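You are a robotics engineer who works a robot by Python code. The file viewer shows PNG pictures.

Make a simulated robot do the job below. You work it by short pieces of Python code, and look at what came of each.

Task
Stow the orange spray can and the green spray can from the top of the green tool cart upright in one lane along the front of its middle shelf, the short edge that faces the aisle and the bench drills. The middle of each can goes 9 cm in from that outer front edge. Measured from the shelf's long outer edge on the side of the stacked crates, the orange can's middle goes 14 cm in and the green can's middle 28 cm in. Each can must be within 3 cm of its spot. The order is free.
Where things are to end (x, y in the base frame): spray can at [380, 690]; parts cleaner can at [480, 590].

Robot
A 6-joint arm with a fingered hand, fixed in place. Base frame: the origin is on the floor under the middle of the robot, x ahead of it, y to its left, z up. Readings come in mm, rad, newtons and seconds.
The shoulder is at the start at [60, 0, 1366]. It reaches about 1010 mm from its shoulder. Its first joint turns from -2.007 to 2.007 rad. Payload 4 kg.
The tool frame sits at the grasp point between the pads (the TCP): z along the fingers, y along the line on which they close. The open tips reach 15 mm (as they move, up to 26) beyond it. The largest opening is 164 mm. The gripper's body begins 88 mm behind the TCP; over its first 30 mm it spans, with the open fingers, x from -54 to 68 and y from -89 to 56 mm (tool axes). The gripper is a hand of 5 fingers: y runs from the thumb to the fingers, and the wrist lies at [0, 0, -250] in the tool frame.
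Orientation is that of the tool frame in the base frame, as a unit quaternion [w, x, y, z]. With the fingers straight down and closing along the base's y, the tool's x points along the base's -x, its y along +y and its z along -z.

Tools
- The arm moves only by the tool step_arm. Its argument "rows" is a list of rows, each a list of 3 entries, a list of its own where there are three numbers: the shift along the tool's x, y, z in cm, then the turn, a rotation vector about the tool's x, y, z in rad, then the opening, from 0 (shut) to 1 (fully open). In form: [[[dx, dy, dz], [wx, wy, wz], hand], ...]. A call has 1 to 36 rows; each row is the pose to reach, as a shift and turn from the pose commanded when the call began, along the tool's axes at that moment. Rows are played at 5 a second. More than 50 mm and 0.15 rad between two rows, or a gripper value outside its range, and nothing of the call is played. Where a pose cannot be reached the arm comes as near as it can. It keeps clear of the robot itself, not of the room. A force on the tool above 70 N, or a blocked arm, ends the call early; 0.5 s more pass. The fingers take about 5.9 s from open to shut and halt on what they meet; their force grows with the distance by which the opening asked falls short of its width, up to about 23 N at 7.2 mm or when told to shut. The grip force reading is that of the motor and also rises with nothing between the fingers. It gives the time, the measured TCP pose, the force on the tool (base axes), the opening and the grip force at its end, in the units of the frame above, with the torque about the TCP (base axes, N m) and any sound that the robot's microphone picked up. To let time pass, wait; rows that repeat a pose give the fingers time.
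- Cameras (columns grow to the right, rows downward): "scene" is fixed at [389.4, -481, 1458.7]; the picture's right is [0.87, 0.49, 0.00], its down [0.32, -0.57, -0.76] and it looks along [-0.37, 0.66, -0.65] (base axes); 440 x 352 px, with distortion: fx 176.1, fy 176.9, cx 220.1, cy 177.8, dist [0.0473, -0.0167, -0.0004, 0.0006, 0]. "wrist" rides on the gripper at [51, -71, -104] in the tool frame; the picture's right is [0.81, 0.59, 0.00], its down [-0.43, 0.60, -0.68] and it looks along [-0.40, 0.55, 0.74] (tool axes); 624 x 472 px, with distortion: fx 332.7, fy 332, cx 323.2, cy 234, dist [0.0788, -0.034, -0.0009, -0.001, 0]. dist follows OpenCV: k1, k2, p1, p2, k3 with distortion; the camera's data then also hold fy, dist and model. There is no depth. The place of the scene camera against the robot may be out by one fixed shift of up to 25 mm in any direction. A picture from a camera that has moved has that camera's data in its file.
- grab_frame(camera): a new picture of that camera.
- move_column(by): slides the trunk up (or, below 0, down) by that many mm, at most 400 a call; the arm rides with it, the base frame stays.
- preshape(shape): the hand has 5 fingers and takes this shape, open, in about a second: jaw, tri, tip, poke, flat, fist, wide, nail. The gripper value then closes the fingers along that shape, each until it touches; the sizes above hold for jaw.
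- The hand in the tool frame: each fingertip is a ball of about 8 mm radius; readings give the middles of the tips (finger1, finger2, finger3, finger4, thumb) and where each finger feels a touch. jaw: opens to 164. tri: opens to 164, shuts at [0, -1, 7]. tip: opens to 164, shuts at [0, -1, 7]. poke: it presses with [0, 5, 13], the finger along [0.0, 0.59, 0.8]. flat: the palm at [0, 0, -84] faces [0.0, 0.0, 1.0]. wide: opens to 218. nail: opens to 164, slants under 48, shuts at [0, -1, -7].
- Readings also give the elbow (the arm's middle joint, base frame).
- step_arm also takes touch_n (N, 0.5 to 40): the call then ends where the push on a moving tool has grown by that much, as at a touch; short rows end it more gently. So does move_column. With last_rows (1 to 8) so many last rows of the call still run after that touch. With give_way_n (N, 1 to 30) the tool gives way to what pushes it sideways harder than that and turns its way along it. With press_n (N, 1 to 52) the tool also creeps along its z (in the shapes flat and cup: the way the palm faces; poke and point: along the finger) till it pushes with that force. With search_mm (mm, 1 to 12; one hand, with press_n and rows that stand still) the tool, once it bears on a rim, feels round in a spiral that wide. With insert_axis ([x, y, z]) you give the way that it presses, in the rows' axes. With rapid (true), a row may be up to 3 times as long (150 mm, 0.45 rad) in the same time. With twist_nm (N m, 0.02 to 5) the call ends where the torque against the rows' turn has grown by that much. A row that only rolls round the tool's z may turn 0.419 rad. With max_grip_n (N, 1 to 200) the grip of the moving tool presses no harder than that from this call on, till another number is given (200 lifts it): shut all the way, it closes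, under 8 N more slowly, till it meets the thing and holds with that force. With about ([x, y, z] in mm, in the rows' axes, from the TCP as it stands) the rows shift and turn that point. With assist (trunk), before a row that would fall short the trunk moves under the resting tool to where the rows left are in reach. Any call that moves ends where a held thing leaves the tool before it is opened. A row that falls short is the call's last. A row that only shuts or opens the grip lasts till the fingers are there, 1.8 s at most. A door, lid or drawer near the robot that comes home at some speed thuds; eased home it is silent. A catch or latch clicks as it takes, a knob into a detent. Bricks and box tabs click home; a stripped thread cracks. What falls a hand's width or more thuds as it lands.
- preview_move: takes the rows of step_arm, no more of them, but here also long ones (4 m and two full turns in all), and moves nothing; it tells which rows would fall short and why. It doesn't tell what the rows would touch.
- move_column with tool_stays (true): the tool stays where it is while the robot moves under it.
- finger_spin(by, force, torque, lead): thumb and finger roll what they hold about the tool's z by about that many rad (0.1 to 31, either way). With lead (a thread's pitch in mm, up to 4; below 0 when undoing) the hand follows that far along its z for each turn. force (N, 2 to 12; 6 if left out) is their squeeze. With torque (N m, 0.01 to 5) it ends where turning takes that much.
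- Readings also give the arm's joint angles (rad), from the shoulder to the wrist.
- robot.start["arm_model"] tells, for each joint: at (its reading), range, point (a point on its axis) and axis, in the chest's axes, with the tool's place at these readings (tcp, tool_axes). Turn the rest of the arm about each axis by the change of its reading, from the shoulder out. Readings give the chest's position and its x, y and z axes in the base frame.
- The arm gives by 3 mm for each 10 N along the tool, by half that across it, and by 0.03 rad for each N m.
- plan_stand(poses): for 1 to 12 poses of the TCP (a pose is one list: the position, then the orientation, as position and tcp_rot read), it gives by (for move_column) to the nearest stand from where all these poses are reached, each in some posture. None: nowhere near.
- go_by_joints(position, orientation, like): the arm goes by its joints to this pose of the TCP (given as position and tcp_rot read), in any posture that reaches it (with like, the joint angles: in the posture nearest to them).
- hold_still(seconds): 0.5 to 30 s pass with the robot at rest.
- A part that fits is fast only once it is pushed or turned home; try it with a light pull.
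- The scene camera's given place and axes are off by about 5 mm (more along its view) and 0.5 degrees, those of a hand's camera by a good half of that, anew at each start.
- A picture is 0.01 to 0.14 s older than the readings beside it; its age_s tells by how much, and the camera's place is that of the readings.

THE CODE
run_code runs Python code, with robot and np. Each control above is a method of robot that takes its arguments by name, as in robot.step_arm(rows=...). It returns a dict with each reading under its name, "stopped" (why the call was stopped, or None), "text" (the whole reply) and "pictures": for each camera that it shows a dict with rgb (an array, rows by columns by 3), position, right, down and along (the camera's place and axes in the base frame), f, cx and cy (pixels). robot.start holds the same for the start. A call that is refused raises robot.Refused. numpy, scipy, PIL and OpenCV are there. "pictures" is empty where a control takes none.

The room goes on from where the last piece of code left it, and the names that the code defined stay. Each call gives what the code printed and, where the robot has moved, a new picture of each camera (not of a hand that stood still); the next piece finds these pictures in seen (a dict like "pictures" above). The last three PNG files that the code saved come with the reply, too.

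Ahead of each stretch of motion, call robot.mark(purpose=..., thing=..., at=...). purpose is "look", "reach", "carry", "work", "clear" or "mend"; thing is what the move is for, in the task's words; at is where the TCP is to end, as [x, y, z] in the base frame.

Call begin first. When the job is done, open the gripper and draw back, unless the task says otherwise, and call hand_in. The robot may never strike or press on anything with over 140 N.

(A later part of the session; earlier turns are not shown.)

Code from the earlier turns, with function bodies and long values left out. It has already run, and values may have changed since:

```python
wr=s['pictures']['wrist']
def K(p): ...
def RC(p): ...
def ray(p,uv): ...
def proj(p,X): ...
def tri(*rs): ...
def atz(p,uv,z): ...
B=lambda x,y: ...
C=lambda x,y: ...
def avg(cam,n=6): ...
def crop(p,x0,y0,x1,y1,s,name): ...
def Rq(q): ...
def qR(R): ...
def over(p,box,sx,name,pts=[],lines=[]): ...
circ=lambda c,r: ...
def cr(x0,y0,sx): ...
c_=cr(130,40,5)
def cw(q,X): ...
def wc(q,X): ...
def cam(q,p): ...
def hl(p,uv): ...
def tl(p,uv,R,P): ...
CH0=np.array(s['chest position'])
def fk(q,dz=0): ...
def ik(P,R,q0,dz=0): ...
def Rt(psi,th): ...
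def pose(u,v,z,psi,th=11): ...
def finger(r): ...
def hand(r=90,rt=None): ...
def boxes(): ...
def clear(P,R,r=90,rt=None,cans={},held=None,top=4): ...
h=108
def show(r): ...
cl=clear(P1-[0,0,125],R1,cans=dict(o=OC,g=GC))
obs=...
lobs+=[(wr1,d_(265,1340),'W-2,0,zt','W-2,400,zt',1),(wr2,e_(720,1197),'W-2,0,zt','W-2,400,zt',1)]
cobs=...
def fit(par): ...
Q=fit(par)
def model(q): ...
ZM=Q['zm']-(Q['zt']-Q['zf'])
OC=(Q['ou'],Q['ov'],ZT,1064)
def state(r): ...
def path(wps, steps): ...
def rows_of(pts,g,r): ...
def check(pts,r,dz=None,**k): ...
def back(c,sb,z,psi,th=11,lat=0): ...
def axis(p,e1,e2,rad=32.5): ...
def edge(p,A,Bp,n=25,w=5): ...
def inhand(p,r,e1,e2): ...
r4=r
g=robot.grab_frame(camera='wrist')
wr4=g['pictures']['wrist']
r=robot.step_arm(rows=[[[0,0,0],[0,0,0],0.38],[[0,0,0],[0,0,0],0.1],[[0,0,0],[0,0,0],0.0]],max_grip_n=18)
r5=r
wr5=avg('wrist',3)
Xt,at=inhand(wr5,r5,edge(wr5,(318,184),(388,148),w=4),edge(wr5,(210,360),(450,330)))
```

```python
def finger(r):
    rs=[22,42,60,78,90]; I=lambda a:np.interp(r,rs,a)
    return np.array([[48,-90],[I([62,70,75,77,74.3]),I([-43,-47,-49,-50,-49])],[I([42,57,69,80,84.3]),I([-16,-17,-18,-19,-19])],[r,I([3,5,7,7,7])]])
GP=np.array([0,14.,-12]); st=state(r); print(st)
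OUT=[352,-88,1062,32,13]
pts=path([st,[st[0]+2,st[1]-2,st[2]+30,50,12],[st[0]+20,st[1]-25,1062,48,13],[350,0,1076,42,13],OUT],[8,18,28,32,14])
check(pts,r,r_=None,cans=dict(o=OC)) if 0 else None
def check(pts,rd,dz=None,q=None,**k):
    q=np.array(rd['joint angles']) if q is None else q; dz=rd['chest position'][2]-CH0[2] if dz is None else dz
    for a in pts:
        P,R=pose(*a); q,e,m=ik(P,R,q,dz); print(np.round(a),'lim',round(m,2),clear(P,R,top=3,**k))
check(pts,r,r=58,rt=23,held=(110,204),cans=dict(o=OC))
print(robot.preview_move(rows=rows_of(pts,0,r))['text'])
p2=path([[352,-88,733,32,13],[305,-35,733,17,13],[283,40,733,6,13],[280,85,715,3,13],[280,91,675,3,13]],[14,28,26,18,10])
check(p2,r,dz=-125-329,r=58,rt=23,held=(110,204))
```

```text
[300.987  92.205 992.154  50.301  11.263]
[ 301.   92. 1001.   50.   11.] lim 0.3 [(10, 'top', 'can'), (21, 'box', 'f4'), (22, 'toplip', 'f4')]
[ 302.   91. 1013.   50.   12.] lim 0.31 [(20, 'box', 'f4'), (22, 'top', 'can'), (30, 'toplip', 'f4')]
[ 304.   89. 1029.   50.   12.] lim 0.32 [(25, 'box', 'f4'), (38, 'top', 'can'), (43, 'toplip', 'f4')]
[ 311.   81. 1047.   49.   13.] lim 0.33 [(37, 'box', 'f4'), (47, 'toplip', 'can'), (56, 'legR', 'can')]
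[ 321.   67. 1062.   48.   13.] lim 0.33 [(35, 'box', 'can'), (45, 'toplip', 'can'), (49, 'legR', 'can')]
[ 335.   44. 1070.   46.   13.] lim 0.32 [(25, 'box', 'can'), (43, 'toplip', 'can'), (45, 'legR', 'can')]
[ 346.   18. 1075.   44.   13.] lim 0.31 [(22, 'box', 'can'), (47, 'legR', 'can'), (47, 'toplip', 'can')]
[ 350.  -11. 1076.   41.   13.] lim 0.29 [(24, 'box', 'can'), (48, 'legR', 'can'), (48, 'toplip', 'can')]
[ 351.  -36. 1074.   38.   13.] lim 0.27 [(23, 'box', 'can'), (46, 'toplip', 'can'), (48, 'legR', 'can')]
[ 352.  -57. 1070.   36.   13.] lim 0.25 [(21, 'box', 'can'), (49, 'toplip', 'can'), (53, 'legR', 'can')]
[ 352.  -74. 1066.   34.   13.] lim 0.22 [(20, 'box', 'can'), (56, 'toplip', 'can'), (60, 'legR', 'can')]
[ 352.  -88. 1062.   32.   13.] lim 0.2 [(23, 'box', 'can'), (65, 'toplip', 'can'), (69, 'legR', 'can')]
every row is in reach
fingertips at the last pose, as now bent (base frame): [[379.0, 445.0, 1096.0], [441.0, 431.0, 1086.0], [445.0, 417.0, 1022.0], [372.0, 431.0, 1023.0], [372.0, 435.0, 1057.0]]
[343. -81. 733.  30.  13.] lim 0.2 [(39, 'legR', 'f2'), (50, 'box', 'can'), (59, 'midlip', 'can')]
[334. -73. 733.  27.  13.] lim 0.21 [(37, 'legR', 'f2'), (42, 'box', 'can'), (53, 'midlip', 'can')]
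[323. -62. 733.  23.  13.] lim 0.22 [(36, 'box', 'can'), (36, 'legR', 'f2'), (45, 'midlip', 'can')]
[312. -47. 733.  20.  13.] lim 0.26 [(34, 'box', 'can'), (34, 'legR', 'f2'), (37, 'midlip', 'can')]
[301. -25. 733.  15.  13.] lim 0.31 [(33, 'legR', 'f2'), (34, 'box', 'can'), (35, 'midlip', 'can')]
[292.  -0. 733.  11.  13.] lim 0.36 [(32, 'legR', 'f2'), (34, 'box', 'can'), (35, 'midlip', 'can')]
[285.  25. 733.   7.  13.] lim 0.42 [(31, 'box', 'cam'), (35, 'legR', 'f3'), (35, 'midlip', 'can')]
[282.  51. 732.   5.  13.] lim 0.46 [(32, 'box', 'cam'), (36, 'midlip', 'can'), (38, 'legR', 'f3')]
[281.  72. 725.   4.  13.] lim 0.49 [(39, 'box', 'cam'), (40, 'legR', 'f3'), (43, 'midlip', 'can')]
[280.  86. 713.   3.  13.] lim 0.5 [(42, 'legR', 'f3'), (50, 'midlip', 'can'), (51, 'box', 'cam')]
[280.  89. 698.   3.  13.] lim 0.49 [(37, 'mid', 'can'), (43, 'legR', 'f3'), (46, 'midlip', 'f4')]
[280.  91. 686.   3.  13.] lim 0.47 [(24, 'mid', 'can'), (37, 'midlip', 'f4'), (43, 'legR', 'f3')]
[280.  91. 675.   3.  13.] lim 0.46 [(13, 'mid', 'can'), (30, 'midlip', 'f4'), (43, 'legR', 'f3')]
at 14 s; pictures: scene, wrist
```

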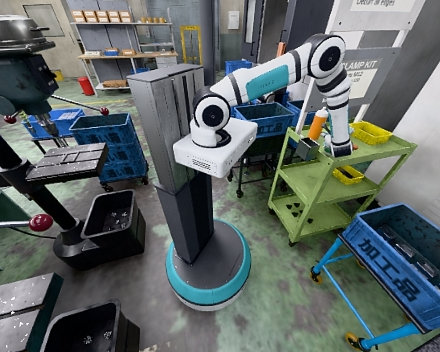

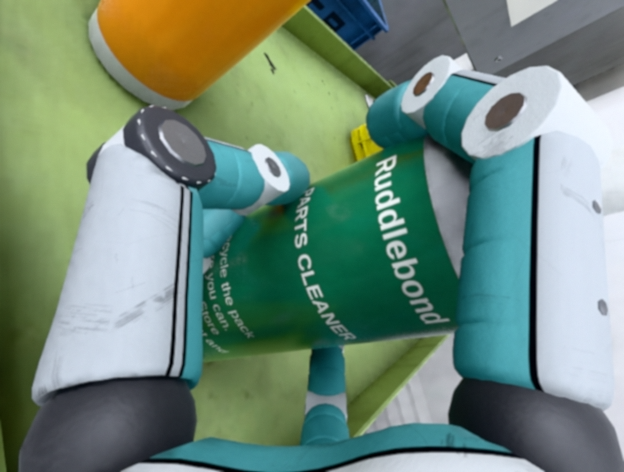

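```python
OUT=[354,-96,1062,33,13]
cl=min(clear(*pose(OUT[0],OUT[1],z,*OUT[3:]),r=58,rt=23,held=(110,204),top=1)[0] for z in range(730,1063,10)); print(cl); assert cl[0]>20
pts=path([st,[st[0]+2,st[1]-2,st[2]+30,50,12],[st[0]+22,st[1]-25,1064,48,13],[353,0,1077,42,13],OUT],[8,18,28,32,12])
robot.mark(purpose='carry',thing='green spray can',at=pose(280,91,ZM+111,3,13)[0].tolist())
r=robot.step_arm(rows=rows_of(pts,0,r)); show(r); r6=r
```

```text
(17, 'box', 'f1')
Traceback (most recent call last):
  File "code20", line 2, in <module>
    cl=min(clear(*pose(OUT[0],OUT[1],z,*OUT[3:]),r=58,rt=23,held=(110,204),top=1)[0] for z in range(730,1063,10)); print(cl); assert cl[0]>20
                                                                                                                                     ^^^^^^^^
AssertionError
at 14 s; pictures: none, as the robot has not moved
```

```python
OUT=[358,-103,1062,35,13]
cl=min(clear(*pose(OUT[0],OUT[1],z,*OUT[3:]),r=58,rt=23,held=(110,204),top=1)[0] for z in range(730,1063,10)); print(cl); assert cl[0]>20
m=ik(*pose(*OUT),r['joint angles'],-125)[2]; print(m); assert m>.1
pts=path([st,[st[0]+2,st[1]-2,st[2]+30,50,12],[st[0]+22,st[1]-25,1064,48,13],[354,0,1077,43,13],OUT],[8,18,28,32,12])
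robot.mark(purpose='carry',thing='green spray can',at=pose(280,91,ZM+111,3,13)[0].tolist())
r=robot.step_arm(rows=rows_of(pts,0,r)); show(r); r6=r
```

```text
(26, 'box', 'f1')
0.17590381043278747
t: 16.6
position: [387.4, 414.2, 1056.7]
tcp_rot: [-0.404, 0.597, 0.501, 0.48]
force: [-0.3, 0.1, -2.9]
ft_torque: [0.03, 0.04, -0.01]
finger_gap: 69.7
gripper_force: 17.8
shape: jaw
fingertips: [[39.3, -17.4, 4.2], [29.4, 45.4, 6.1], [-33.8, 51.5, 7.2], [-34.8, -21.9, 3.8], [-0.2, -22.7, 1.1]]
touch: [[52.6, -16.7, -16.4], [29.9, 42.3, 1.1], [-34.3, 47.0, 6.3], [-34.5, -16.8, 4.4], [-0.1, -17.7, -2.1]]
joint angles: [-0.541, 0.616, 0.0, 2.384, -0.885, -1.265, 1.682]
elbow: [261.0, 124.1, 1508.5]
joints allow a turn about the tool's z of: [1.222, -4.712]
trunk travel left (down, up): [-769.0, 221.0]
chest position: [1.3, 1.5, 1241.0]
chest axes: [[1.0, 0.0, -0.0012], [0.0, 1.0, -0.002], [0.0012, 0.002, 1.0]]
cart [ 358.59  -104.864 1059.243]
at 17 s; pictures: scene, wrist
```

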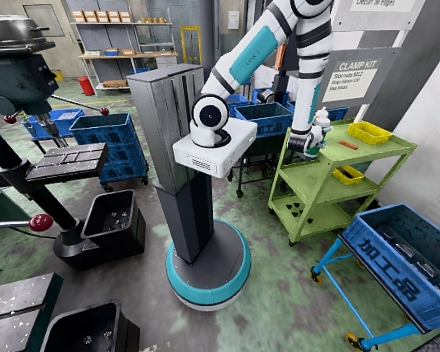

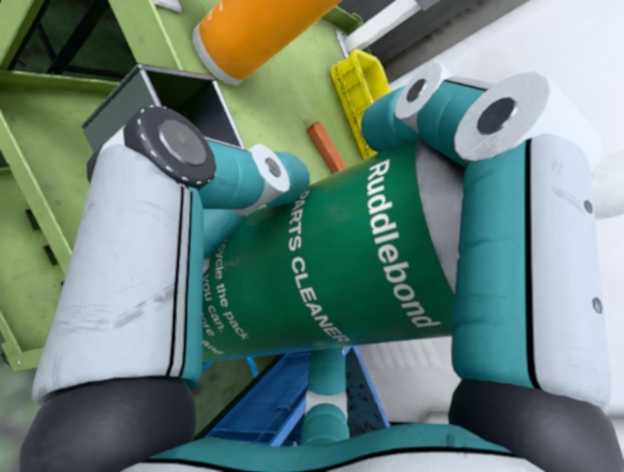

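```python
wr6=seen['wrist']
over(cam(Q,wr6),(0,0,400,380),3,'a.png',lines=model(Q)[:-2])
Xt,at=inhand(wr6,r6,edge(wr6,(318,185),(375,156),w=4),edge(wr6,(210,362),(445,335)))
r=robot.move_column(by=-324); show(r); r7=r
wr7=avg('wrist',3); sc7=avg('scene',4)
over(cam(Q,wr7),(0,0,624,472),2.5,'b.png',lines=model(Q)[:-4])
over(cam(Q,sc7),(240,110,380,250),9,'c.png',lines=model(Q)[:-2])
```

```text
edge [-3.2  2. ] mad 0.14
edge [-0.5  1. ] mad 0.29
axis in tool [  0.     12.754 -13.274] [ 0.975 -0.012 -0.221] cart [ 358.282 -106.598 1059.517] tilt u,v deg [-0.224 -0.71 ]
t: 21.3
position: [387.0, 414.1, 734.4]
tcp_rot: [-0.401, 0.598, 0.503, 0.477]
force: [-0.5, 0.4, -4.1]
ft_torque: [0.08, 0.07, -0.01]
finger_gap: 70.0
gripper_force: 17.8
shape: jaw
fingertips: [[39.3, -17.4, 4.2], [30.2, 45.2, 6.2], [-33.8, 51.5, 7.2], [-35.6, -21.2, 4.1], [-0.2, -22.7, 1.1]]
touch: [[53.3, -17.3, -15.8], [29.8, 42.0, 1.3], [-33.4, 46.8, 5.6], [-36.1, -17.0, 3.4], [-0.2, -17.6, -2.3]]
joint angles: [-0.543, 0.611, 0.0, 2.381, -0.887, -1.253, 1.688]
elbow: [259.5, 120.0, 1182.5]
trunk travel left (down, up): [-445.0, 545.0]
chest position: [1.2, 1.6, 917.9]
chest axes: [[1.0, 0.0, -0.0012], [0.0, 1.0, -0.002], [0.0012, 0.002, 1.0]]
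cart [ 358.361 -105.183  737.074]
at 21 s; pictures: scene, wrist, a.png, b.png, c.png
```

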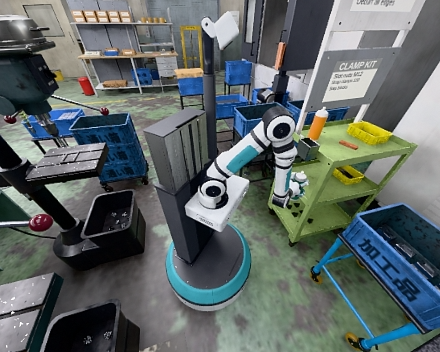

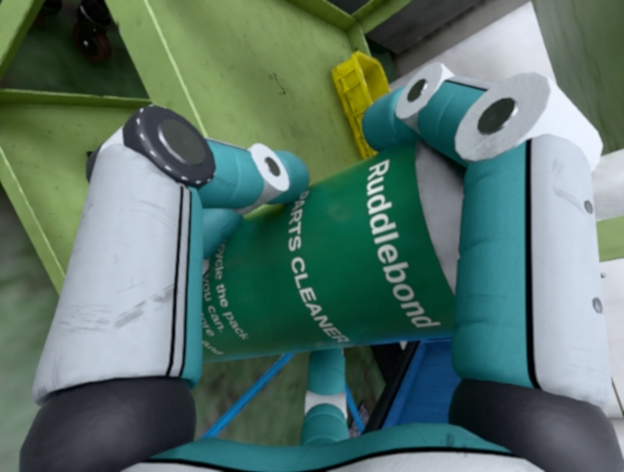

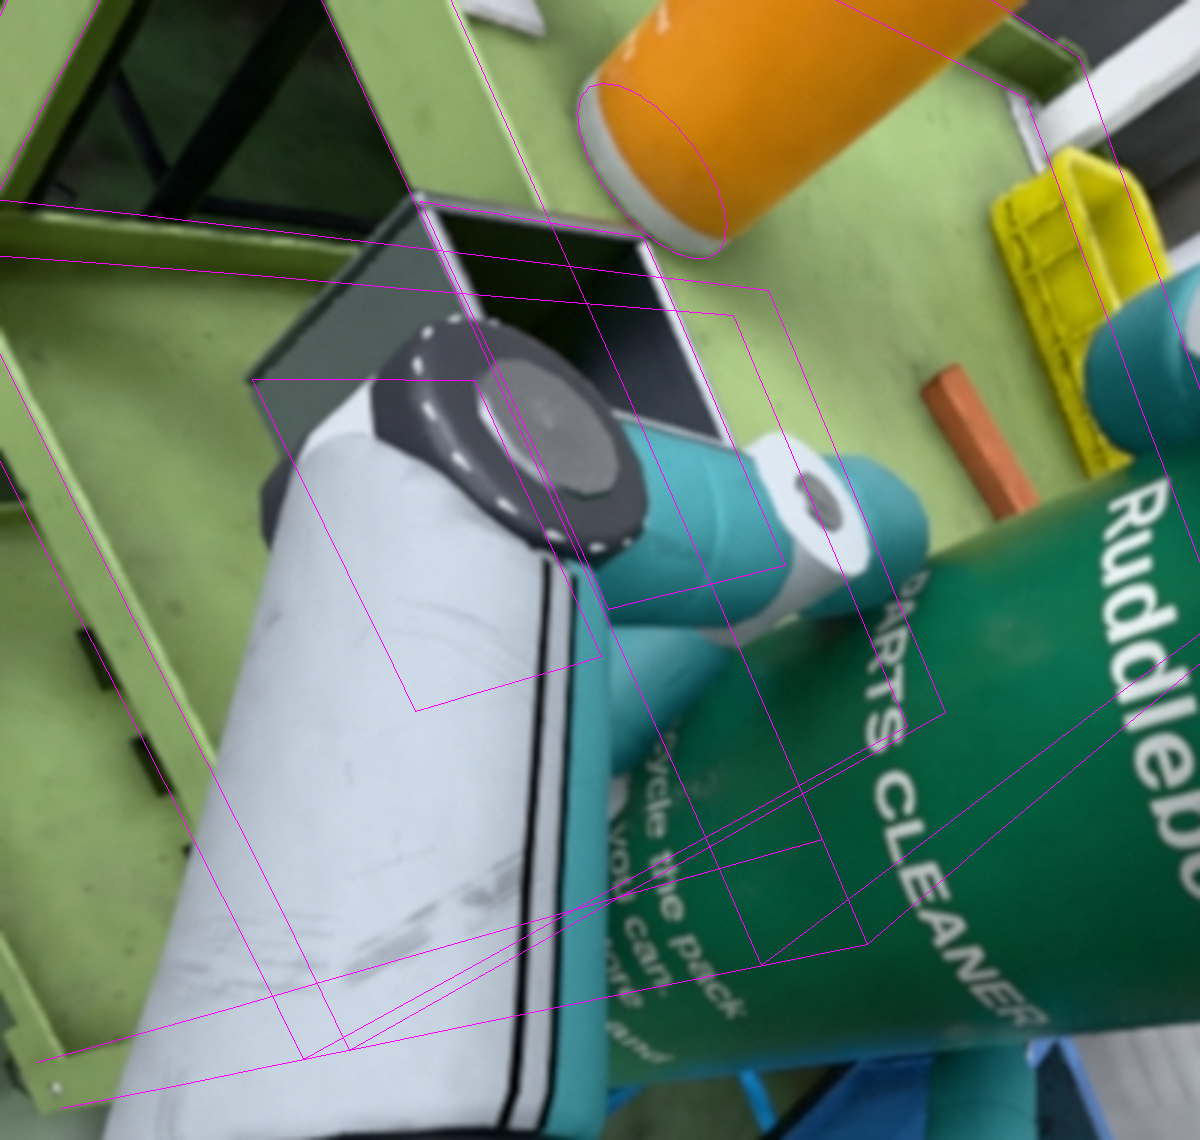

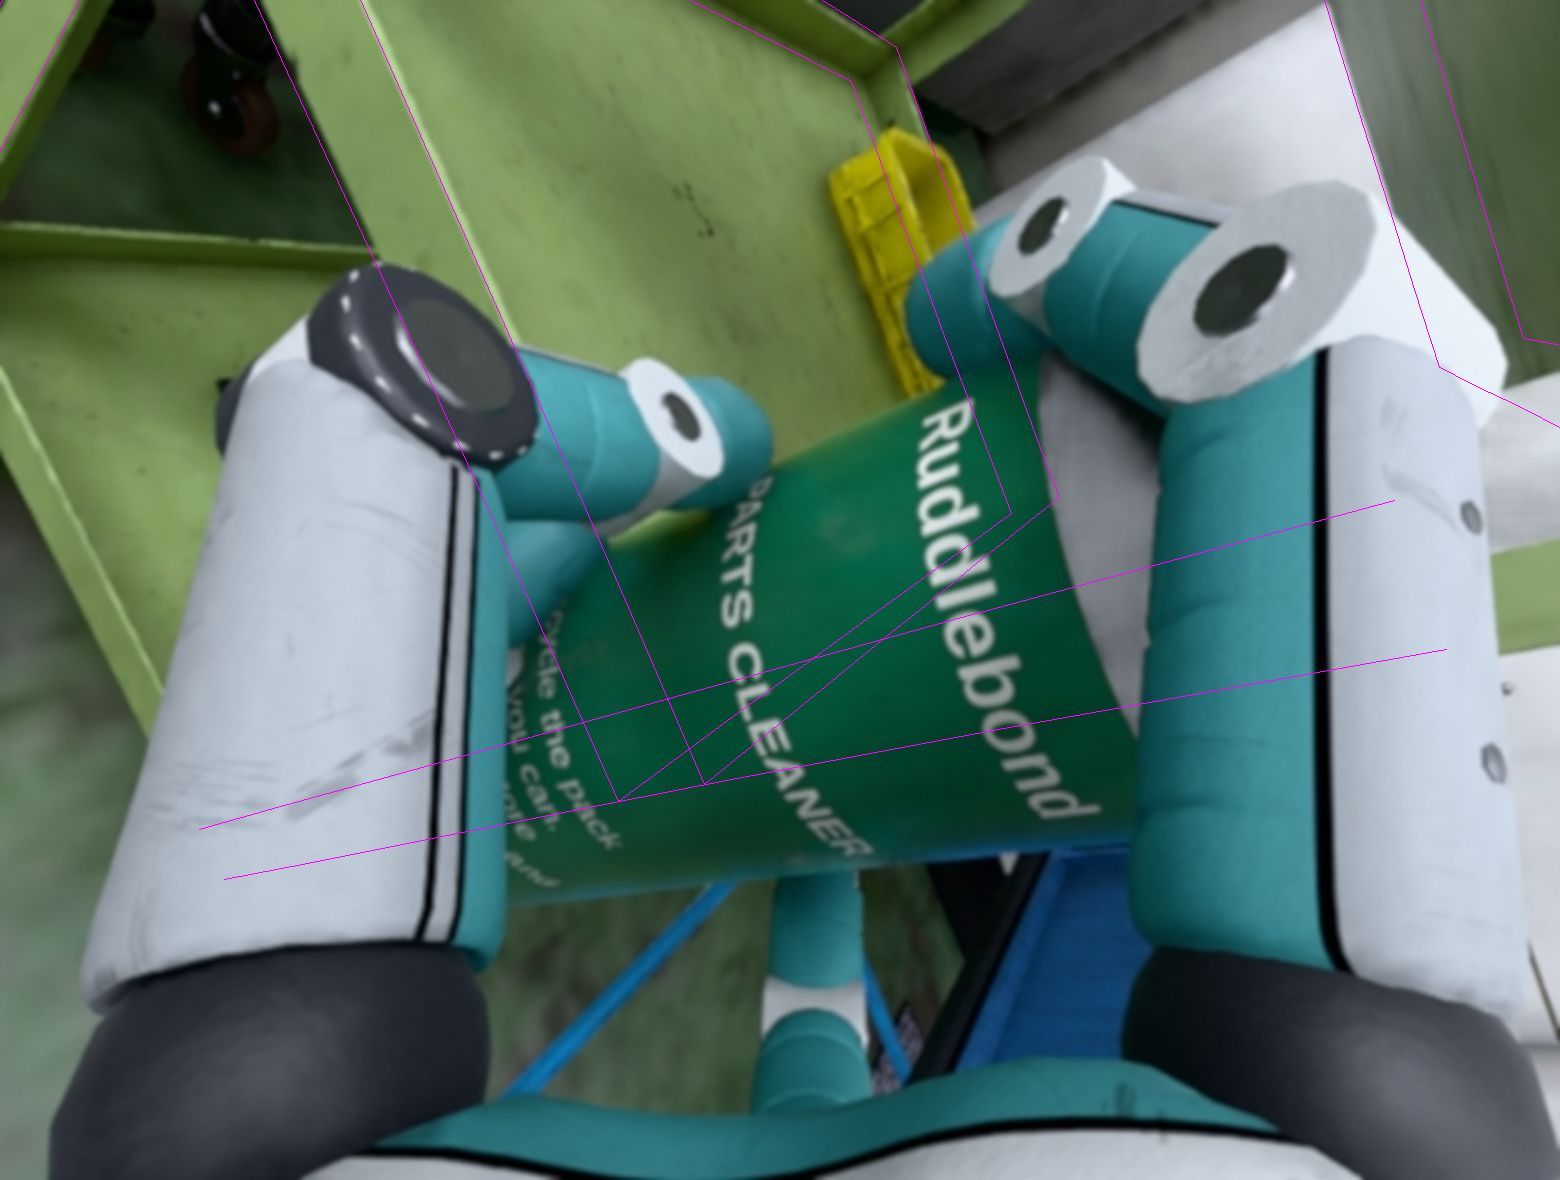

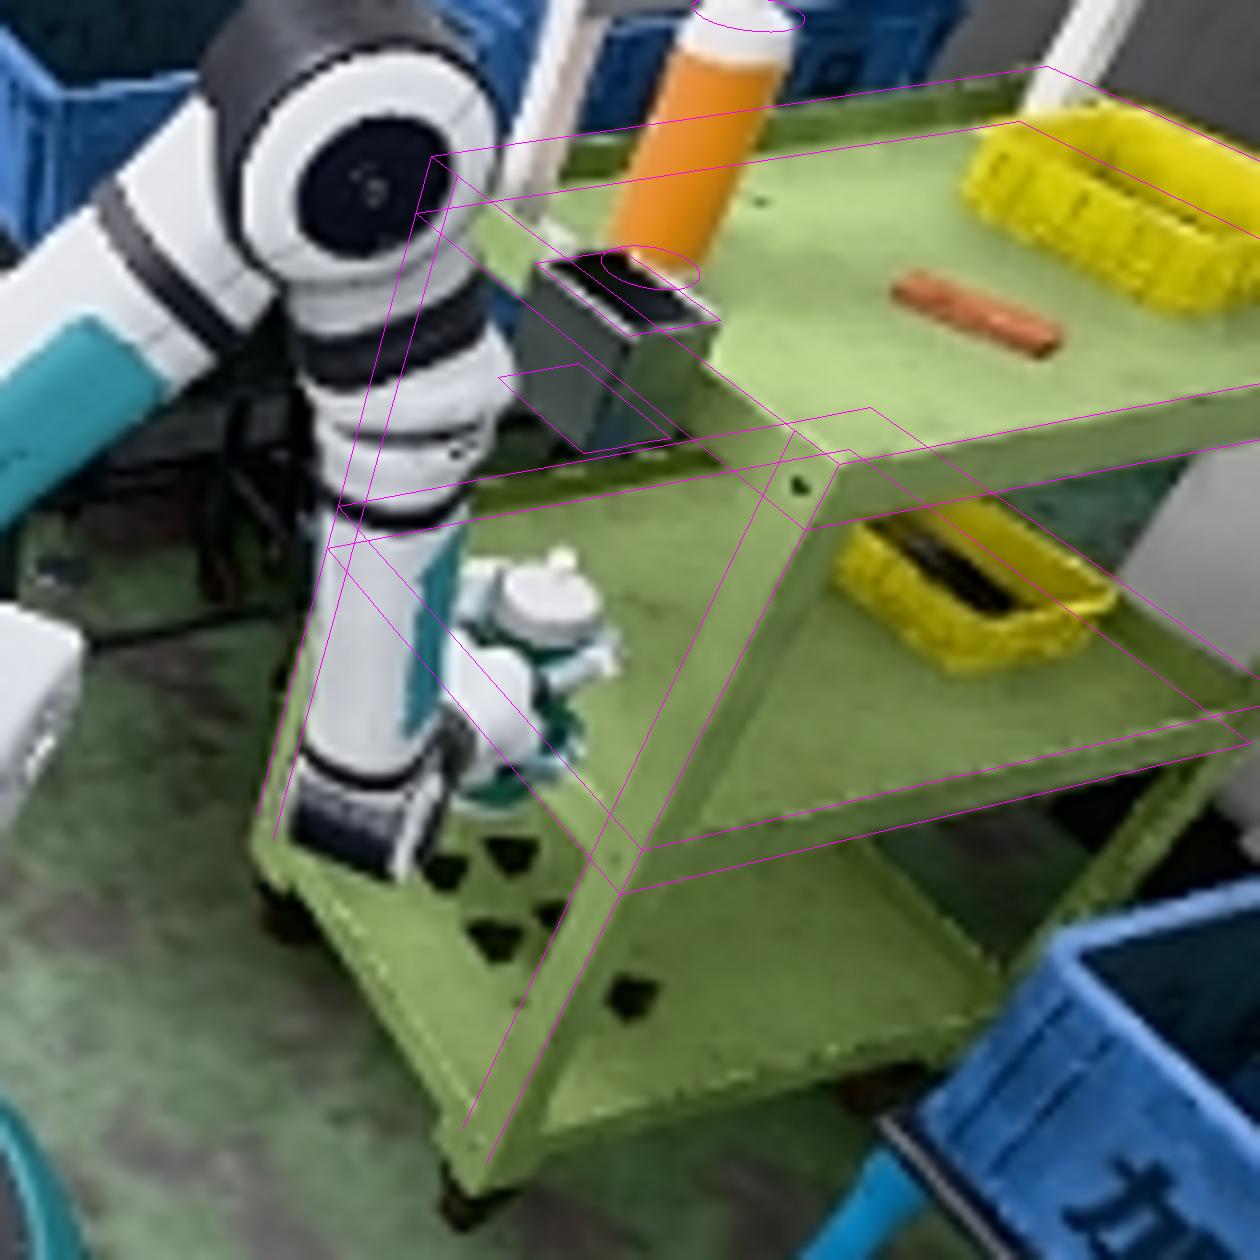

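```python
h_=cr(0,0,2.5); i_=cr(0,0,3)
lobs+=[(wr7,h_(366,3),'0,2,zm','W,2,zm',1),(wr7,h_(517,341),'0,2,zm','W,2,zm',1),(wr7,h_(263,2),'0,2,zmb','W,2,zmb',1),(wr7,h_(381,260),'0,2,zmb','W,2,zmb',1),
(wr6,i_(322,2),'0,2,ztb','W,2,ztb',1),(wr6,i_(412,190),'0,2,ztb','W,2,ztb',1),(wr6,i_(450,2),'0,2,zt','W,2,zt',1),(wr6,i_(546,208),'0,2,zt','W,2,zt',1)]
obs+=[(wr7,h_(708,230),'m1,m2,zg',1),(wr,c_(688,877),'m1,m2,zg',1),(wr6,i_(417,191),'bx0,bv,bzt',1),(wr6,i_(245,379),'bx0,bv,bzb',1)]
cobs=[c for c in cobs if 'gs' not in c[2]]+[(wr6,i_(*uv),'ou,ov,zf+1,ro') for uv in [(578,125),(620,210),(695,259)]]
par=dict(Q); par.pop('gs'); par.update(m1=150,m2=220,zg=551); Q1=Q; Q=fit(par); Q['gs']=1045
print(cw(Q,[140,90,0]),cw(Q,[280,90,0]))
def armclear(q,dz):
    _,_,J=fk(q,dz); X=wc(Q,np.r_[np.linspace(J[3],J[4],6),np.linspace(J[4],J[5],12)]); out=[]
    for k,b in boxes().items(): out.append((round(np.min(np.linalg.norm(np.maximum(np.maximum(b[:3]-X,X-b[3:]),0),axis=1))-70),k))
    return min(out)
def check(pts,rd,dz=None,q=None,**k):
    q=np.array(rd['joint angles']) if q is None else q; dz=rd['chest position'][2]-CH0[2] if dz is None else dz
    for a in pts:
        P,R=pose(*a); q,e,m=ik(P,R,q,dz); print(np.round(a),'lim',round(m,2),clear(P,R,top=3,**k),'arm',armclear(q,dz))
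ZT=Q['zf']; ZM=Q['zm']-(Q['zt']-Q['zf']); print(ZT,ZM)
GP=np.array([0,13.,-13]); st=state(r)
p2=path([st,[305,-38,736,17,12.5],[283,40,734,6,12.5],[280,84,714,3,12.5],[280,90,ZM+113+10,3,12.5]],[14,30,26,18,8])
check(p2,r,r=58,rt=23,held=(113,204))
```

```text
sx -9.61±4.7; sy -15.54±4.6; sz -8.77±4.1; sa -0.003825±0.0035; sb -0.001738±0.0035; sc 0.0005388±0.003; wx -0.2761±1.1; wy -0.926±0.88; wz -1.11±2.2; wa -0.001151±0.002; wb 0.003362±0.0016; wc -0.004099±0.0018; ox 218.1±1.8; oy 725.9±2.6; yaw 0.7881±0.003; W 415.8±2.3; L 562.5±4.3; zt 918.5±2.1; ztb 871.9±2.4; zm 590.2±2.5; zmb 543.8±2.8; b1 893.4±2.2; b2 563.8±3.5; b3 184.7±4.9; bu 15.61±1.2; bx0 209.2±1.6; bx1 303.8±3.3; bv -62.84±1.8; bvb -0.5893±2.6; bzt 948.9±2; bzb 861.9±2.5; ou 138.2±1.6; ov 102.2±1.8; oz 1084±2; gu 297.9±1.9; gv 102.5±1.8; gz 1085±1.6; ro 32.62±0.5; rg 32.59±0.34; zf 881±1.7; k1 63.54±2; k2 239.1±2.2; k3 73.12±3.8; k4 494±5.6; k5 1072±1.9; gl 1038±1.6; os 1062±1.7; m1 165.8±2.4; m2 218.5±5; zg 549.6±4
[-0.6 -1.  -0.6 -0.6 -0.3  0.1 -0.1 -0.4 -0.4 -0.3  0.8 -1.  -0.8 -0.4 -0.   0.2 -0.9  0.5 -1.  -0.   0.6  1.2  0.2 -0.2  0.1 -0.  -0.2 -0.1  0.4
 -0.2 -1.2 -0.2  0.  -0.1  0.3  0.2 -0.7  0.  -0.3  0.7 -0.2 -0.3  0.3  0.   0.7 -0.1  0.4  0.1 -0.5  0.2  0.4  0.2  0.2 -0.  -0.4 -1.2 -0.4  1.2
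  0.2 -0.4  0.2  0.2 -0.  -0.   0.3 -0.6 -1.5 -1.3 -0.4 -0.6 -0.1  0.1  0.1  0.  -0.6 -0.2 -0.4 -0.4  0.1 -0.1 -0.  -0.1 -0.2  0.3  0.1  0.9 -0.2
 -0.1 -0.3  0.3 -0.1  0.8 -0.  -0.7 -0.3  0.2  0.3 -0.8  0.7 -0.1  0.4 -0.6 -0.1 -0.7  0.1  0.3  0.3  0.1  0.  -1.  -0.   0.  -0.5 -1.4 -0.   0.3
  0.1  0.2  0.5 -0.4 -0.1 -0.4  0.4  0.1 -0.7 -0.3  0.2  0.4 -0.6 -3.5  0.6  0.1  0.4  1.1 -0.1  0.4 -0.4  0.  -0.2  2.3 -0.2  0.1  0.2  0.1 -0.6
  0.1 -0.8  0.1 -0.3 -0.4 -0.2  0.4  0.2 -0.5 -0.9 -1.2  0.3  0.7 -0.2 -0.2 -0.1 -0.3  0.8 -1.2  0.3  1.   0.2]
[380.804 691.023   0.   ] [480.07 592.3    0.  ]
880.9869043107605 552.726961390199
[350. -98. 737.  33.  13.] lim 0.17 [(51, 'legR', 'f2'), (60, 'box', 'can'), (73, 'midlip', 'can')] arm (217, 'blue')
[341. -90. 737.  30.  13.] lim 0.18 [(46, 'legR', 'f2'), (51, 'box', 'can'), (66, 'midlip', 'can')] arm (210, 'box')
[331. -79. 737.  27.  13.] lim 0.19 [(42, 'box', 'can'), (42, 'legR', 'f2'), (57, 'midlip', 'can')] arm (195, 'box')
[320. -65. 737.  23.  13.] lim 0.21 [(35, 'box', 'can'), (39, 'legR', 'f2'), (46, 'midlip', 'can')] arm (179, 'box')
[309. -46. 736.  19.  13.] lim 0.25 [(34, 'legR', 'f2'), (35, 'box', 'can'), (36, 'midlip', 'can')] arm (158, 'box')
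[298. -21. 736.  14.  12.] lim 0.3 [(32, 'legR', 'f2'), (32, 'midlip', 'can'), (35, 'box', 'can')] arm (132, 'box')
[290.   6. 735.  10.  12.] lim 0.35 [(30, 'legR', 'f2'), (32, 'midlip', 'can'), (36, 'box', 'can')] arm (107, 'box')
[284.  32. 734.   7.  12.] lim 0.4 [(30, 'box', 'cam'), (31, 'midlip', 'can'), (34, 'legR', 'f3')] arm (84, 'box')
[282.  56. 731.   5.  12.] lim 0.44 [(33, 'midlip', 'can'), (34, 'box', 'cam'), (37, 'legR', 'f3')] arm (65, 'box')
[280.  75. 722.   3.  12.] lim 0.47 [(39, 'legR', 'f3'), (42, 'midlip', 'can'), (43, 'box', 'cam')] arm (51, 'box')
[280.  86. 708.   3.  12.] lim 0.47 [(41, 'legR', 'f3'), (43, 'mid', 'can'), (48, 'midlip', 'can')] arm (47, 'box')
[280.  89. 695.   3.  12.] lim 0.46 [(29, 'mid', 'can'), (41, 'legR', 'f3'), (42, 'midlip', 'f4')] arm (48, 'box')
[280.  90. 684.   3.  12.] lim 0.45 [(19, 'mid', 'can'), (35, 'midlip', 'f4'), (41, 'legR', 'f3')] arm (51, 'box')
[280.  90. 676.   3.  12.] lim 0.44 [(10, 'mid', 'can'), (29, 'midlip', 'f4'), (41, 'legR', 'f3')] arm (53, 'box')
at 21 s; pictures: none, as the robot has not moved
```

```python
robot.mark(purpose='carry',thing='green spray can',at=pose(280,90,ZM+112,3,12.5)[0].tolist())
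r=robot.step_arm(rows=rows_of(p2,0,r)); show(r); r8=r
assert r['stopped'] is None
wr8=robot.grab_frame(camera='wrist')['pictures']['wrist']
Xt,at=inhand(wr8,r8,edge(wr8,(318,183),(375,157),w=4),edge(wr8,(210,362),(445,336)))
z0=p2[-1][2]; dn=Rq(r['tcp_rot']).T@np.array([0,0,-1.])
r=robot.step_arm(rows=[[(dn*0.25*k).tolist(),[0,0,0],0] for k in range(1,9)],touch_n=2.5); show(r); r9=r
```

```text
t: 24.6
position: [480.3, 610.6, 672.8]
tcp_rot: [-0.257, 0.71, 0.318, 0.573]
force: [0.7, -0.8, -4.1]
ft_torque: [0.08, 0.03, -0.03]
finger_gap: 69.5
gripper_force: 18.1
shape: jaw
fingertips: [[39.3, -17.4, 4.2], [29.9, 43.6, 5.8], [-33.8, 51.5, 7.2], [-35.6, -21.2, 4.1], [-0.2, -22.7, 1.1]]
touch: [[53.8, -17.1, -15.6], [31.5, 42.6, 1.1], [-35.1, 47.2, 6.2], [-36.0, -16.7, 3.1], [-0.1, -15.5, -1.2]]
joint angles: [-1.028, 0.958, 0.0, 1.805, 0.216, -0.99, 1.492]
elbow: [220.4, 263.5, 1087.4]
joints allow a turn about the tool's z of: [1.396, -4.363]
trunk travel left (down, up): [-445.0, 545.0]
chest position: [-0.2, 2.8, 918.2]
chest axes: [[1.0, 0.0, -0.0011], [0.0, 1.0, -0.0031], [0.0011, 0.0031, 1.0]]
cart [280.932  91.156 675.535]
edge [-1.2 -2.1] mad 0.16
edge [-1.2  1.6] mad 0.39
axis in tool [  0.     12.496 -12.753] [ 0.969 -0.046 -0.242] cart [280.416  91.37  675.484] tilt u,v deg [-2.496 -1.991]
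t: 26.4
position: [479.4, 609.5, 661.6]
tcp_rot: [-0.257, 0.711, 0.319, 0.572]
force: [-0.1, 0.3, -3.2]
ft_torque: [0.01, 0.06, 0.03]
finger_gap: 69.6
gripper_force: 18.4
shape: jaw
fingertips: [[40.2, -17.4, 4.1], [29.9, 43.6, 5.8], [-33.8, 51.5, 7.2], [-34.8, -21.7, 3.4], [-0.2, -22.7, 1.1]]
touch: [[54.4, -16.8, -15.9], [30.8, 42.1, 0.5], [-33.8, 47.3, 6.2], [-34.8, -17.4, 4.4], [0.5, -15.7, -1.4]]
joint angles: [-1.028, 0.984, 0.0, 1.791, 0.215, -0.998, 1.494]
elbow: [221.6, 271.8, 1078.9]
joints allow a turn about the tool's z of: [1.396, -4.363]
trunk travel left (down, up): [-445.0, 545.0]
chest position: [-0.2, 2.7, 918.2]
chest axes: [[1.0, 0.0, -0.0011], [0.0, 1.0, -0.003], [0.0011, 0.003, 1.0]]
stopped in row 6: the force on the tool changed by as much as was asked; the commanded pose now lies on the row's line, as far along as the tool got
cart [281.085  89.768 664.374]
at 26 s; pictures: scene, wrist
```

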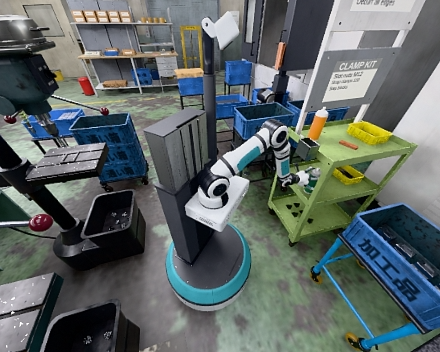

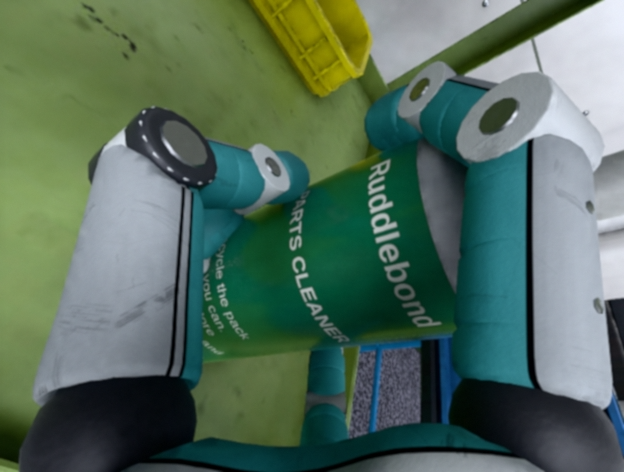

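```python
def release_rows(r,dy=-0.75,top=1.0):
    dn=Rq(r['tcp_rot']).T@np.array([0,0,-0.12]); Z=[0,0,0]
    rows=[[dn.tolist(),Z,0.1],[dn.tolist(),Z,0.42],[dn.tolist(),Z,0.64]]; n=int(round((top-.64)/.036))
    for k in range(1,n+1): rows.append([(dn+[0,dy*min(1,k/7),0]).tolist(),Z,min(top,0.64+0.036*(k+1))])
    return rows
robot.mark(purpose='clear',thing='green spray can',at=pose(300,-105,730,20,12.5)[0].tolist())
r=robot.step_arm(rows=release_rows(r)); show(r); r10=r
```

```text
t: 34.7
position: [473.4, 613.1, 660.8]
tcp_rot: [-0.257, 0.711, 0.318, 0.571]
force: [0.7, -0.4, 0.5]
mean force: [0.2, -0.72, 0.48]
ft_torque: [0.01, 0.04, -0.03]
finger_gap: 163.8
gripper_force: 0.1
shape: jaw
fingertips: [[85.5, -27.4, 6.0], [53.1, 72.4, 7.2], [-53.2, 73.1, 6.5], [-85.8, -27.9, 6.1], [0.8, -90.5, 7.3]]
touch: [-, [48.3, 57.4, -26.8], -, -, -]
joint angles: [-1.042, 0.988, 0.0, 1.785, 0.232, -0.998, 1.491]
elbow: [218.1, 272.0, 1077.2]
joints allow a turn about the tool's z of: [1.396, -4.363]
trunk travel left (down, up): [-445.0, 545.0]
chest position: [-0.4, 2.5, 918.2]
chest axes: [[1.0, 0.0, -0.0009], [0.0, 1.0, -0.0028], [0.0009, 0.0028, 1.0]]
cart [274.286  88.08  663.563]
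at 35 s; pictures: scene, wrist
```

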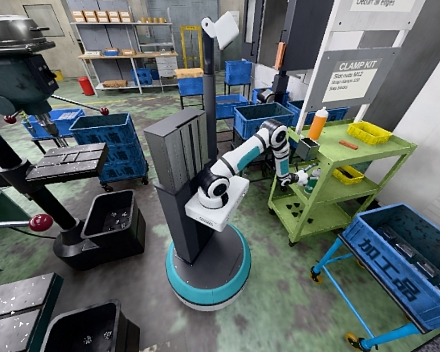

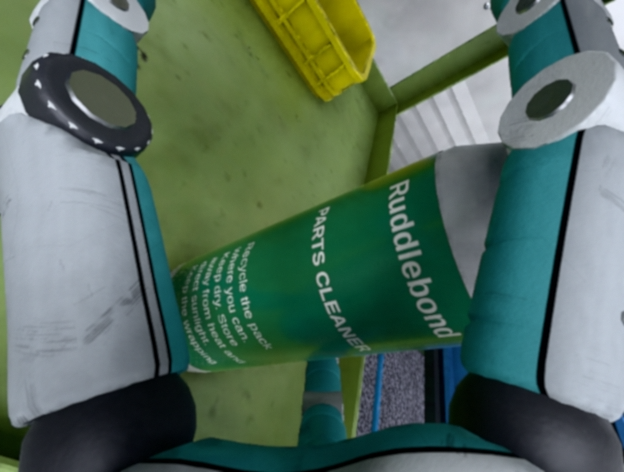

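```python
wr10=avg('wrist',3)
Xt,at=inhand(wr10,r10,edge(wr10,(185,261),(430,156),w=4),edge(wr10,(215,370),(450,347)))
st=state(r); GS=(st[0]+(Xt[1]-13),st[1]+(Xt[2]+13),ZM,ZM+183); print(GS)
crop(wr10,150,100,510,400,3,'a.png')
OC=(Q['ou'],Q['ov'],ZT,1064)
p3=path([st,[st[0]+5,st[1]-5,st[2]+5,3,12.5],[st[0]+7,st[1]-30,st[2]+34,3,12.5],[st[0]+9,st[1]-70,722,5,12],[295,-40,728,12,11],[335,-112,745,26,10],[350,-128,850,33,8],[360,-120,990,37,8],[365,-70,1070,43,9],[330,20,1085,52,10],[270,60,1060,62,11]],[5,8,18,28,34,38,44,42,38,30,12])
check(p3,r,cans=dict(g=GS,o=OC)); print(len(p3))
```

```text
edge [ 1.9 -2.5] mad 0.16
edge [-0.9  1. ] mad 0.54
axis in tool [ 0.    23.22  -9.425] [ 0.972 -0.039 -0.23 ] cart [284.298  92.126 662.771] tilt u,v deg [-2.076 -1.043]
(np.float64(284.5064612044378), np.float64(91.65473282003245), np.float64(552.726961390199), np.float64(735.726961390199))
[278.  85. 667.   3.  12.] lim 0.42 [(4, 'g', 'f2'), (17, 'mid', 'f4'), (19, 'midlip', 'f4')] arm (59, 'box')
[280.  80. 672.   3.  12.] lim 0.41 [(6, 'g', 'f4'), (19, 'midlip', 'f4'), (23, 'mid', 'f4')] arm (61, 'box')
[280.  73. 681.   3.  12.] lim 0.41 [(7, 'g', 'f4'), (22, 'midlip', 'f4'), (31, 'mid', 'f4')] arm (64, 'box')
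[281.  65. 691.   3.  12.] lim 0.4 [(11, 'g', 'f4'), (27, 'midlip', 'f4'), (36, 'legR', 'f3')] arm (68, 'box')
[282.  52. 703.   3.  12.] lim 0.39 [(18, 'g', 'f2'), (31, 'midlip', 'f4'), (33, 'legR', 'f3')] arm (76, 'box')
[282.  35. 715.   4.  12.] lim 0.37 [(29, 'g', 'f2'), (32, 'legR', 'f3'), (36, 'midlip', 'f4')] arm (87, 'box')
[284.  11. 723.   6.  12.] lim 0.33 [(29, 'legR', 'f3'), (36, 'midlip', 'f4'), (44, 'g', 'f2')] arm (107, 'box')
[289. -18. 726.   9.  11.] lim 0.26 [(25, 'legR', 'f3'), (43, 'midlip', 'f4'), (46, 'box', 'f1')] arm (132, 'box')
[298. -49. 729.  13.  11.] lim 0.19 [(23, 'legR', 'f2'), (42, 'box', 'f1'), (58, 'top', 'f1')] arm (159, 'box')
[313. -79. 734.  19.  11.] lim 0.12 [(29, 'legR', 'f2'), (39, 'box', 'f1'), (73, 'top', 'f1')] arm (189, 'box')
[ 331. -107.  742.   25.   10.] lim 0.08 [(41, 'box', 'f1'), (47, 'legR', 'f2'), (90, 'top', 'f2')] arm (220, 'box')
[ 342. -121.  772.   29.    9.] lim 0.07 [(40, 'box', 'f1'), (58, 'legR', 'f2'), (75, 'top', 'f2')] arm (237, 'box')
[ 346. -126.  811.   31.    8.] lim 0.04 [(48, 'box', 'f1'), (62, 'legR', 'f2'), (63, 'top', 'f2')] arm (241, 'box')
[ 350. -128.  853.   33.    8.] lim 0.03 [(52, 'box', 'f1'), (64, 'legR', 'f2'), (64, 'toplip', 'f2')] arm (244, 'blue')
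[ 354. -127.  895.   34.    8.] lim 0.04 [(58, 'box', 'f1'), (67, 'legR', 'f2'), (67, 'toplip', 'f2')] arm (244, 'blue')
[ 357. -125.  937.   35.    8.] lim 0.07 [(71, 'legR', 'f3'), (71, 'top', 'f3'), (71, 'toplip', 'f3')] arm (247, 'box')
[ 359. -121.  978.   37.    8.] lim 0.12 [(67, 'legR', 'f3'), (67, 'toplip', 'f3'), (68, 'toplipR', 'f3')] arm (251, 'box')
[ 362. -112. 1017.   38.    8.] lim 0.2 [(63, 'box', 'f4'), (70, 'legR', 'f3'), (70, 'toplip', 'f3')] arm (256, 'box')
[ 364.  -93. 1051.   41.    9.] lim 0.21 [(49, 'box', 'f4'), (80, 'legR', 'f3'), (80, 'toplip', 'f3')] arm (257, 'box')
[ 364.  -63. 1072.   44.    9.] lim 0.29 [(42, 'box', 'f4'), (90, 'legR', 'f3'), (90, 'toplip', 'f3')] arm (251, 'box')
[ 356.  -30. 1080.   47.    9.] lim 0.31 [(38, 'box', 'f4'), (83, 'toplip', 'f4'), (97, 'legR', 'f3')] arm (231, 'legR')
[ 343.   -1. 1084.   49.   10.] lim 0.27 [(39, 'box', 'f4'), (74, 'toplip', 'f4'), (98, 'legR', 'f4')] arm (209, 'legR')
[ 327.   24. 1085.   53.   10.] lim 0.23 [(39, 'box', 'f4'), (70, 'toplip', 'f4'), (99, 'legR', 'f4')] arm (189, 'legR')
[ 309.   40. 1079.   56.   10.] lim 0.21 [(34, 'box', 'f4'), (64, 'toplip', 'f4'), (101, 'legR', 'f4')] arm (171, 'legR')
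[ 293.   50. 1072.   58.   11.] lim 0.21 [(30, 'box', 'f4'), (58, 'toplip', 'f4'), (95, 'top', 'f4')] arm (156, 'legR')
[ 281.   56. 1066.   60.   11.] lim 0.21 [(26, 'box', 'f4'), (53, 'toplip', 'f4'), (88, 'top', 'f4')] arm (143, 'legR')
[ 270.   60. 1060.   62.   11.] lim 0.21 [(24, 'box', 'f4'), (48, 'toplip', 'f4'), (82, 'top', 'f4')] arm (134, 'legR')
27
at 35 s; pictures: a.png
```

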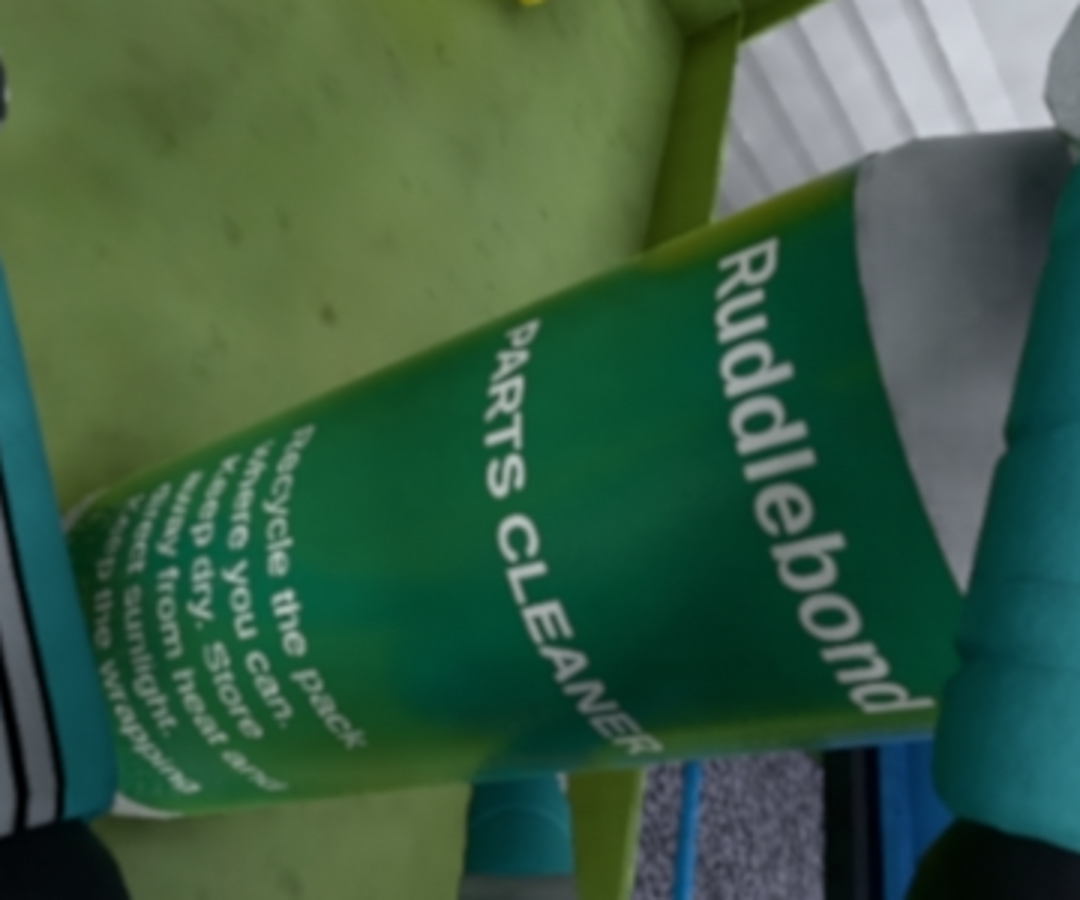

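```python
GS=(286,92,ZM,ZM+183)
GP=np.array([0,20.,-4]); st=state(r); print(st)
PRE=back(OC,112,1052,66,11,lat=14)
p3=path([st,[st[0]+4.5,st[1]-5,st[2]+5,3,12.5],[st[0]+6.5,st[1]-30,st[2]+34,3,12.5],[st[0]+8,st[1]-70,720,6,12],[299,-30,726,16,11],[330,-100,745,34,10],[345,-116,850,42,9],[345,-112,990,44,9],[340,-70,1072,48,9],[305,25,1085,56,10],PRE],[5,8,18,28,34,38,44,42,38,30,12])
check(p3,r,cans=dict(g=GS,o=OC)); print(len(p3))
p4=path([PRE,back(OC,62,1032,70,lat=2),back(OC,26,1006,71,lat=-1),back(OC,0,ZT+h,71)],[16,20,13,6])
check(p4,r,q=np.array([-.7,.5,0,1.5,-1.6,-1.2,2.5]),cans=dict(o=OC))
print(robot.preview_move(rows=rows_of(np.r_[p3,p4[[3,-1]]],1,r))['text'])
```

```text
[280.789  97.24  661.613   3.172  12.405]
[284.  94. 665.   3.  12.] lim 0.42 [(3, 'g', 'f2'), (17, 'mid', 'f4'), (19, 'midlip', 'f4')] arm (59, 'box')
[286.  89. 671.   3.  12.] lim 0.41 [(5, 'g', 'f2'), (19, 'midlip', 'f4'), (23, 'mid', 'f4')] arm (61, 'box')
[287.  82. 679.   3.  12.] lim 0.41 [(7, 'g', 'f2'), (22, 'midlip', 'f4'), (31, 'mid', 'f4')] arm (64, 'box')
[287.  73. 690.   3.  12.] lim 0.4 [(10, 'g', 'f2'), (28, 'midlip', 'f4'), (36, 'legR', 'f3')] arm (68, 'box')
[288.  61. 701.   3.  12.] lim 0.39 [(17, 'g', 'f2'), (31, 'midlip', 'f4'), (33, 'legR', 'f3')] arm (76, 'box')
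[288.  43. 714.   4.  12.] lim 0.37 [(28, 'g', 'f2'), (32, 'legR', 'f3'), (36, 'midlip', 'f4')] arm (88, 'box')
[290.  19. 721.   7.  12.] lim 0.32 [(30, 'legR', 'f3'), (36, 'midlip', 'f4'), (42, 'g', 'f2')] arm (108, 'box')
[294.  -9. 724.  12.  11.] lim 0.26 [(26, 'legR', 'f3'), (45, 'midlip', 'f4'), (46, 'box', 'f1')] arm (132, 'box')
[301. -35. 727.  17.  11.] lim 0.19 [(27, 'legR', 'f3'), (43, 'box', 'f1'), (58, 'top', 'f1')] arm (156, 'box')
[309. -60. 731.  23.  11.] lim 0.14 [(28, 'legR', 'f2'), (40, 'box', 'f1'), (71, 'top', 'f1')] arm (180, 'box')
[320. -83. 736.  29.  10.] lim 0.11 [(37, 'legR', 'f2'), (39, 'box', 'f1'), (86, 'top', 'f2')] arm (204, 'box')
[ 331. -102.  748.   35.   10.] lim 0.1 [(46, 'box', 'f1'), (49, 'legR', 'f2'), (83, 'top', 'f2')] arm (226, 'box')
[ 339. -111.  784.   39.    9.] lim 0.13 [(49, 'box', 'f1'), (55, 'legR', 'f2'), (64, 'top', 'f2')] arm (221, 'blue')
[ 344. -115.  824.   41.    9.] lim 0.11 [(56, 'box', 'f1'), (57, 'top', 'f2'), (57, 'toplip', 'f2')] arm (214, 'blue')
[ 345. -116.  866.   42.    9.] lim 0.11 [(57, 'toplip', 'f2'), (58, 'box', 'f1'), (58, 'legR', 'f2')] arm (214, 'blue')
[ 345. -115.  909.   43.    9.] lim 0.12 [(59, 'box', 'f2'), (68, 'legR', 'f3'), (68, 'toplip', 'f2')] arm (223, 'blue')
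[ 345. -114.  950.   43.    9.] lim 0.15 [(67, 'legR', 'f3'), (67, 'toplip', 'f3'), (68, 'top', 'f3')] arm (237, 'blue')
[ 345. -112.  991.   44.    9.] lim 0.19 [(67, 'legR', 'f3'), (67, 'toplip', 'f3'), (69, 'box', 'f3')] arm (248, 'box')
[ 344. -102. 1030.   45.    9.] lim 0.22 [(66, 'box', 'f4'), (76, 'legR', 'f3'), (76, 'toplip', 'f3')] arm (252, 'box')
[ 342.  -82. 1063.   47.    9.] lim 0.24 [(54, 'box', 'f4'), (90, 'toplip', 'f3'), (91, 'legR', 'f3')] arm (252, 'box')
[ 336.  -50. 1077.   50.    9.] lim 0.31 [(40, 'box', 'f4'), (96, 'toplip', 'f3'), (97, 'legR', 'f3')] arm (238, 'box')
[ 325.  -18. 1082.   52.    9.] lim 0.29 [(38, 'box', 'f4'), (88, 'toplip', 'f4'), (103, 'legR', 'f3')] arm (218, 'legR')
[ 313.   11. 1085.   54.   10.] lim 0.25 [(40, 'box', 'f4'), (76, 'toplip', 'f4'), (111, 'legR', 'f3')] arm (198, 'legR')
[ 297.   35. 1084.   57.   10.] lim 0.22 [(40, 'box', 'f4'), (70, 'toplip', 'f4'), (108, 'top', 'f4')] arm (179, 'legR')
[ 281.   49. 1076.   60.   10.] lim 0.21 [(32, 'box', 'f4'), (62, 'toplip', 'f4'), (100, 'top', 'f4')] arm (160, 'legR')
[ 268.   59. 1067.   63.   11.] lim 0.2 [(25, 'box', 'f4'), (54, 'toplip', 'f4'), (91, 'top', 'f4')] arm (144, 'legR')
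[ 256.   65. 1059.   64.   11.] lim 0.2 [(21, 'box', 'f4'), (47, 'toplip', 'f4'), (83, 'top', 'f4')] arm (132, 'legR')
[ 246.   69. 1052.   66.   11.] lim 0.21 [(18, 'box', 'f4'), (42, 'toplip', 'f4'), (76, 'top', 'f4')] arm (121, 'legR')
28
[ 232.   73. 1048.   67.   11.] lim 0.2 [(18, 'box', 'f4'), (39, 'toplip', 'f4'), (65, 'o', 'f2')] arm (113, 'legR')
[ 217.   77. 1042.   69.   11.] lim 0.2 [(17, 'box', 'f4'), (36, 'toplip', 'f4'), (50, 'o', 'f2')] arm (104, 'legR')
[ 202.   81. 1035.   70.   11.] lim 0.21 [(17, 'box', 'f4'), (33, 'toplip', 'f4'), (36, 'o', 'f2')] arm (94, 'legR')
[ 187.   86. 1026.   70.   11.] lim 0.22 [(17, 'box', 'f4'), (23, 'o', 'f2'), (31, 'toplip', 'f4')] arm (85, 'legR')
[ 175.   89. 1016.   71.   11.] lim 0.23 [(14, 'o', 'f2'), (17, 'box', 'f4'), (27, 'toplip', 'f4')] arm (75, 'legR')
[ 165.   92. 1008.   71.   11.] lim 0.24 [(11, 'o', 'f2'), (19, 'box', 'f4'), (26, 'toplip', 'f4')] arm (65, 'box')
[ 156.   95. 1001.   71.   11.] lim 0.24 [(9, 'o', 'f2'), (21, 'box', 'f4'), (25, 'top', 'f4')] arm (54, 'box')
[149.  98. 996.  71.  11.] lim 0.25 [(7, 'o', 'f2'), (20, 'top', 'f4'), (23, 'box', 'f4')] arm (46, 'box')
[143. 100. 992.  71.  11.] lim 0.25 [(6, 'o', 'f2'), (16, 'top', 'f4'), (21, 'board', 'f1')] arm (39, 'box')
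[138. 102. 989.  71.  11.] lim 0.25 [(4, 'o', 'f1'), (13, 'top', 'f4'), (16, 'board', 'f1')] arm (34, 'box')
every row is in reach
fingertips at the last pose, as now bent (base frame): [[335.0, 705.0, 1070.0], [428.0, 744.0, 1039.0], [437.0, 727.0, 935.0], [349.0, 676.0, 903.0], [286.0, 665.0, 987.0]]
at 35 s; pictures: scene, wrist
```

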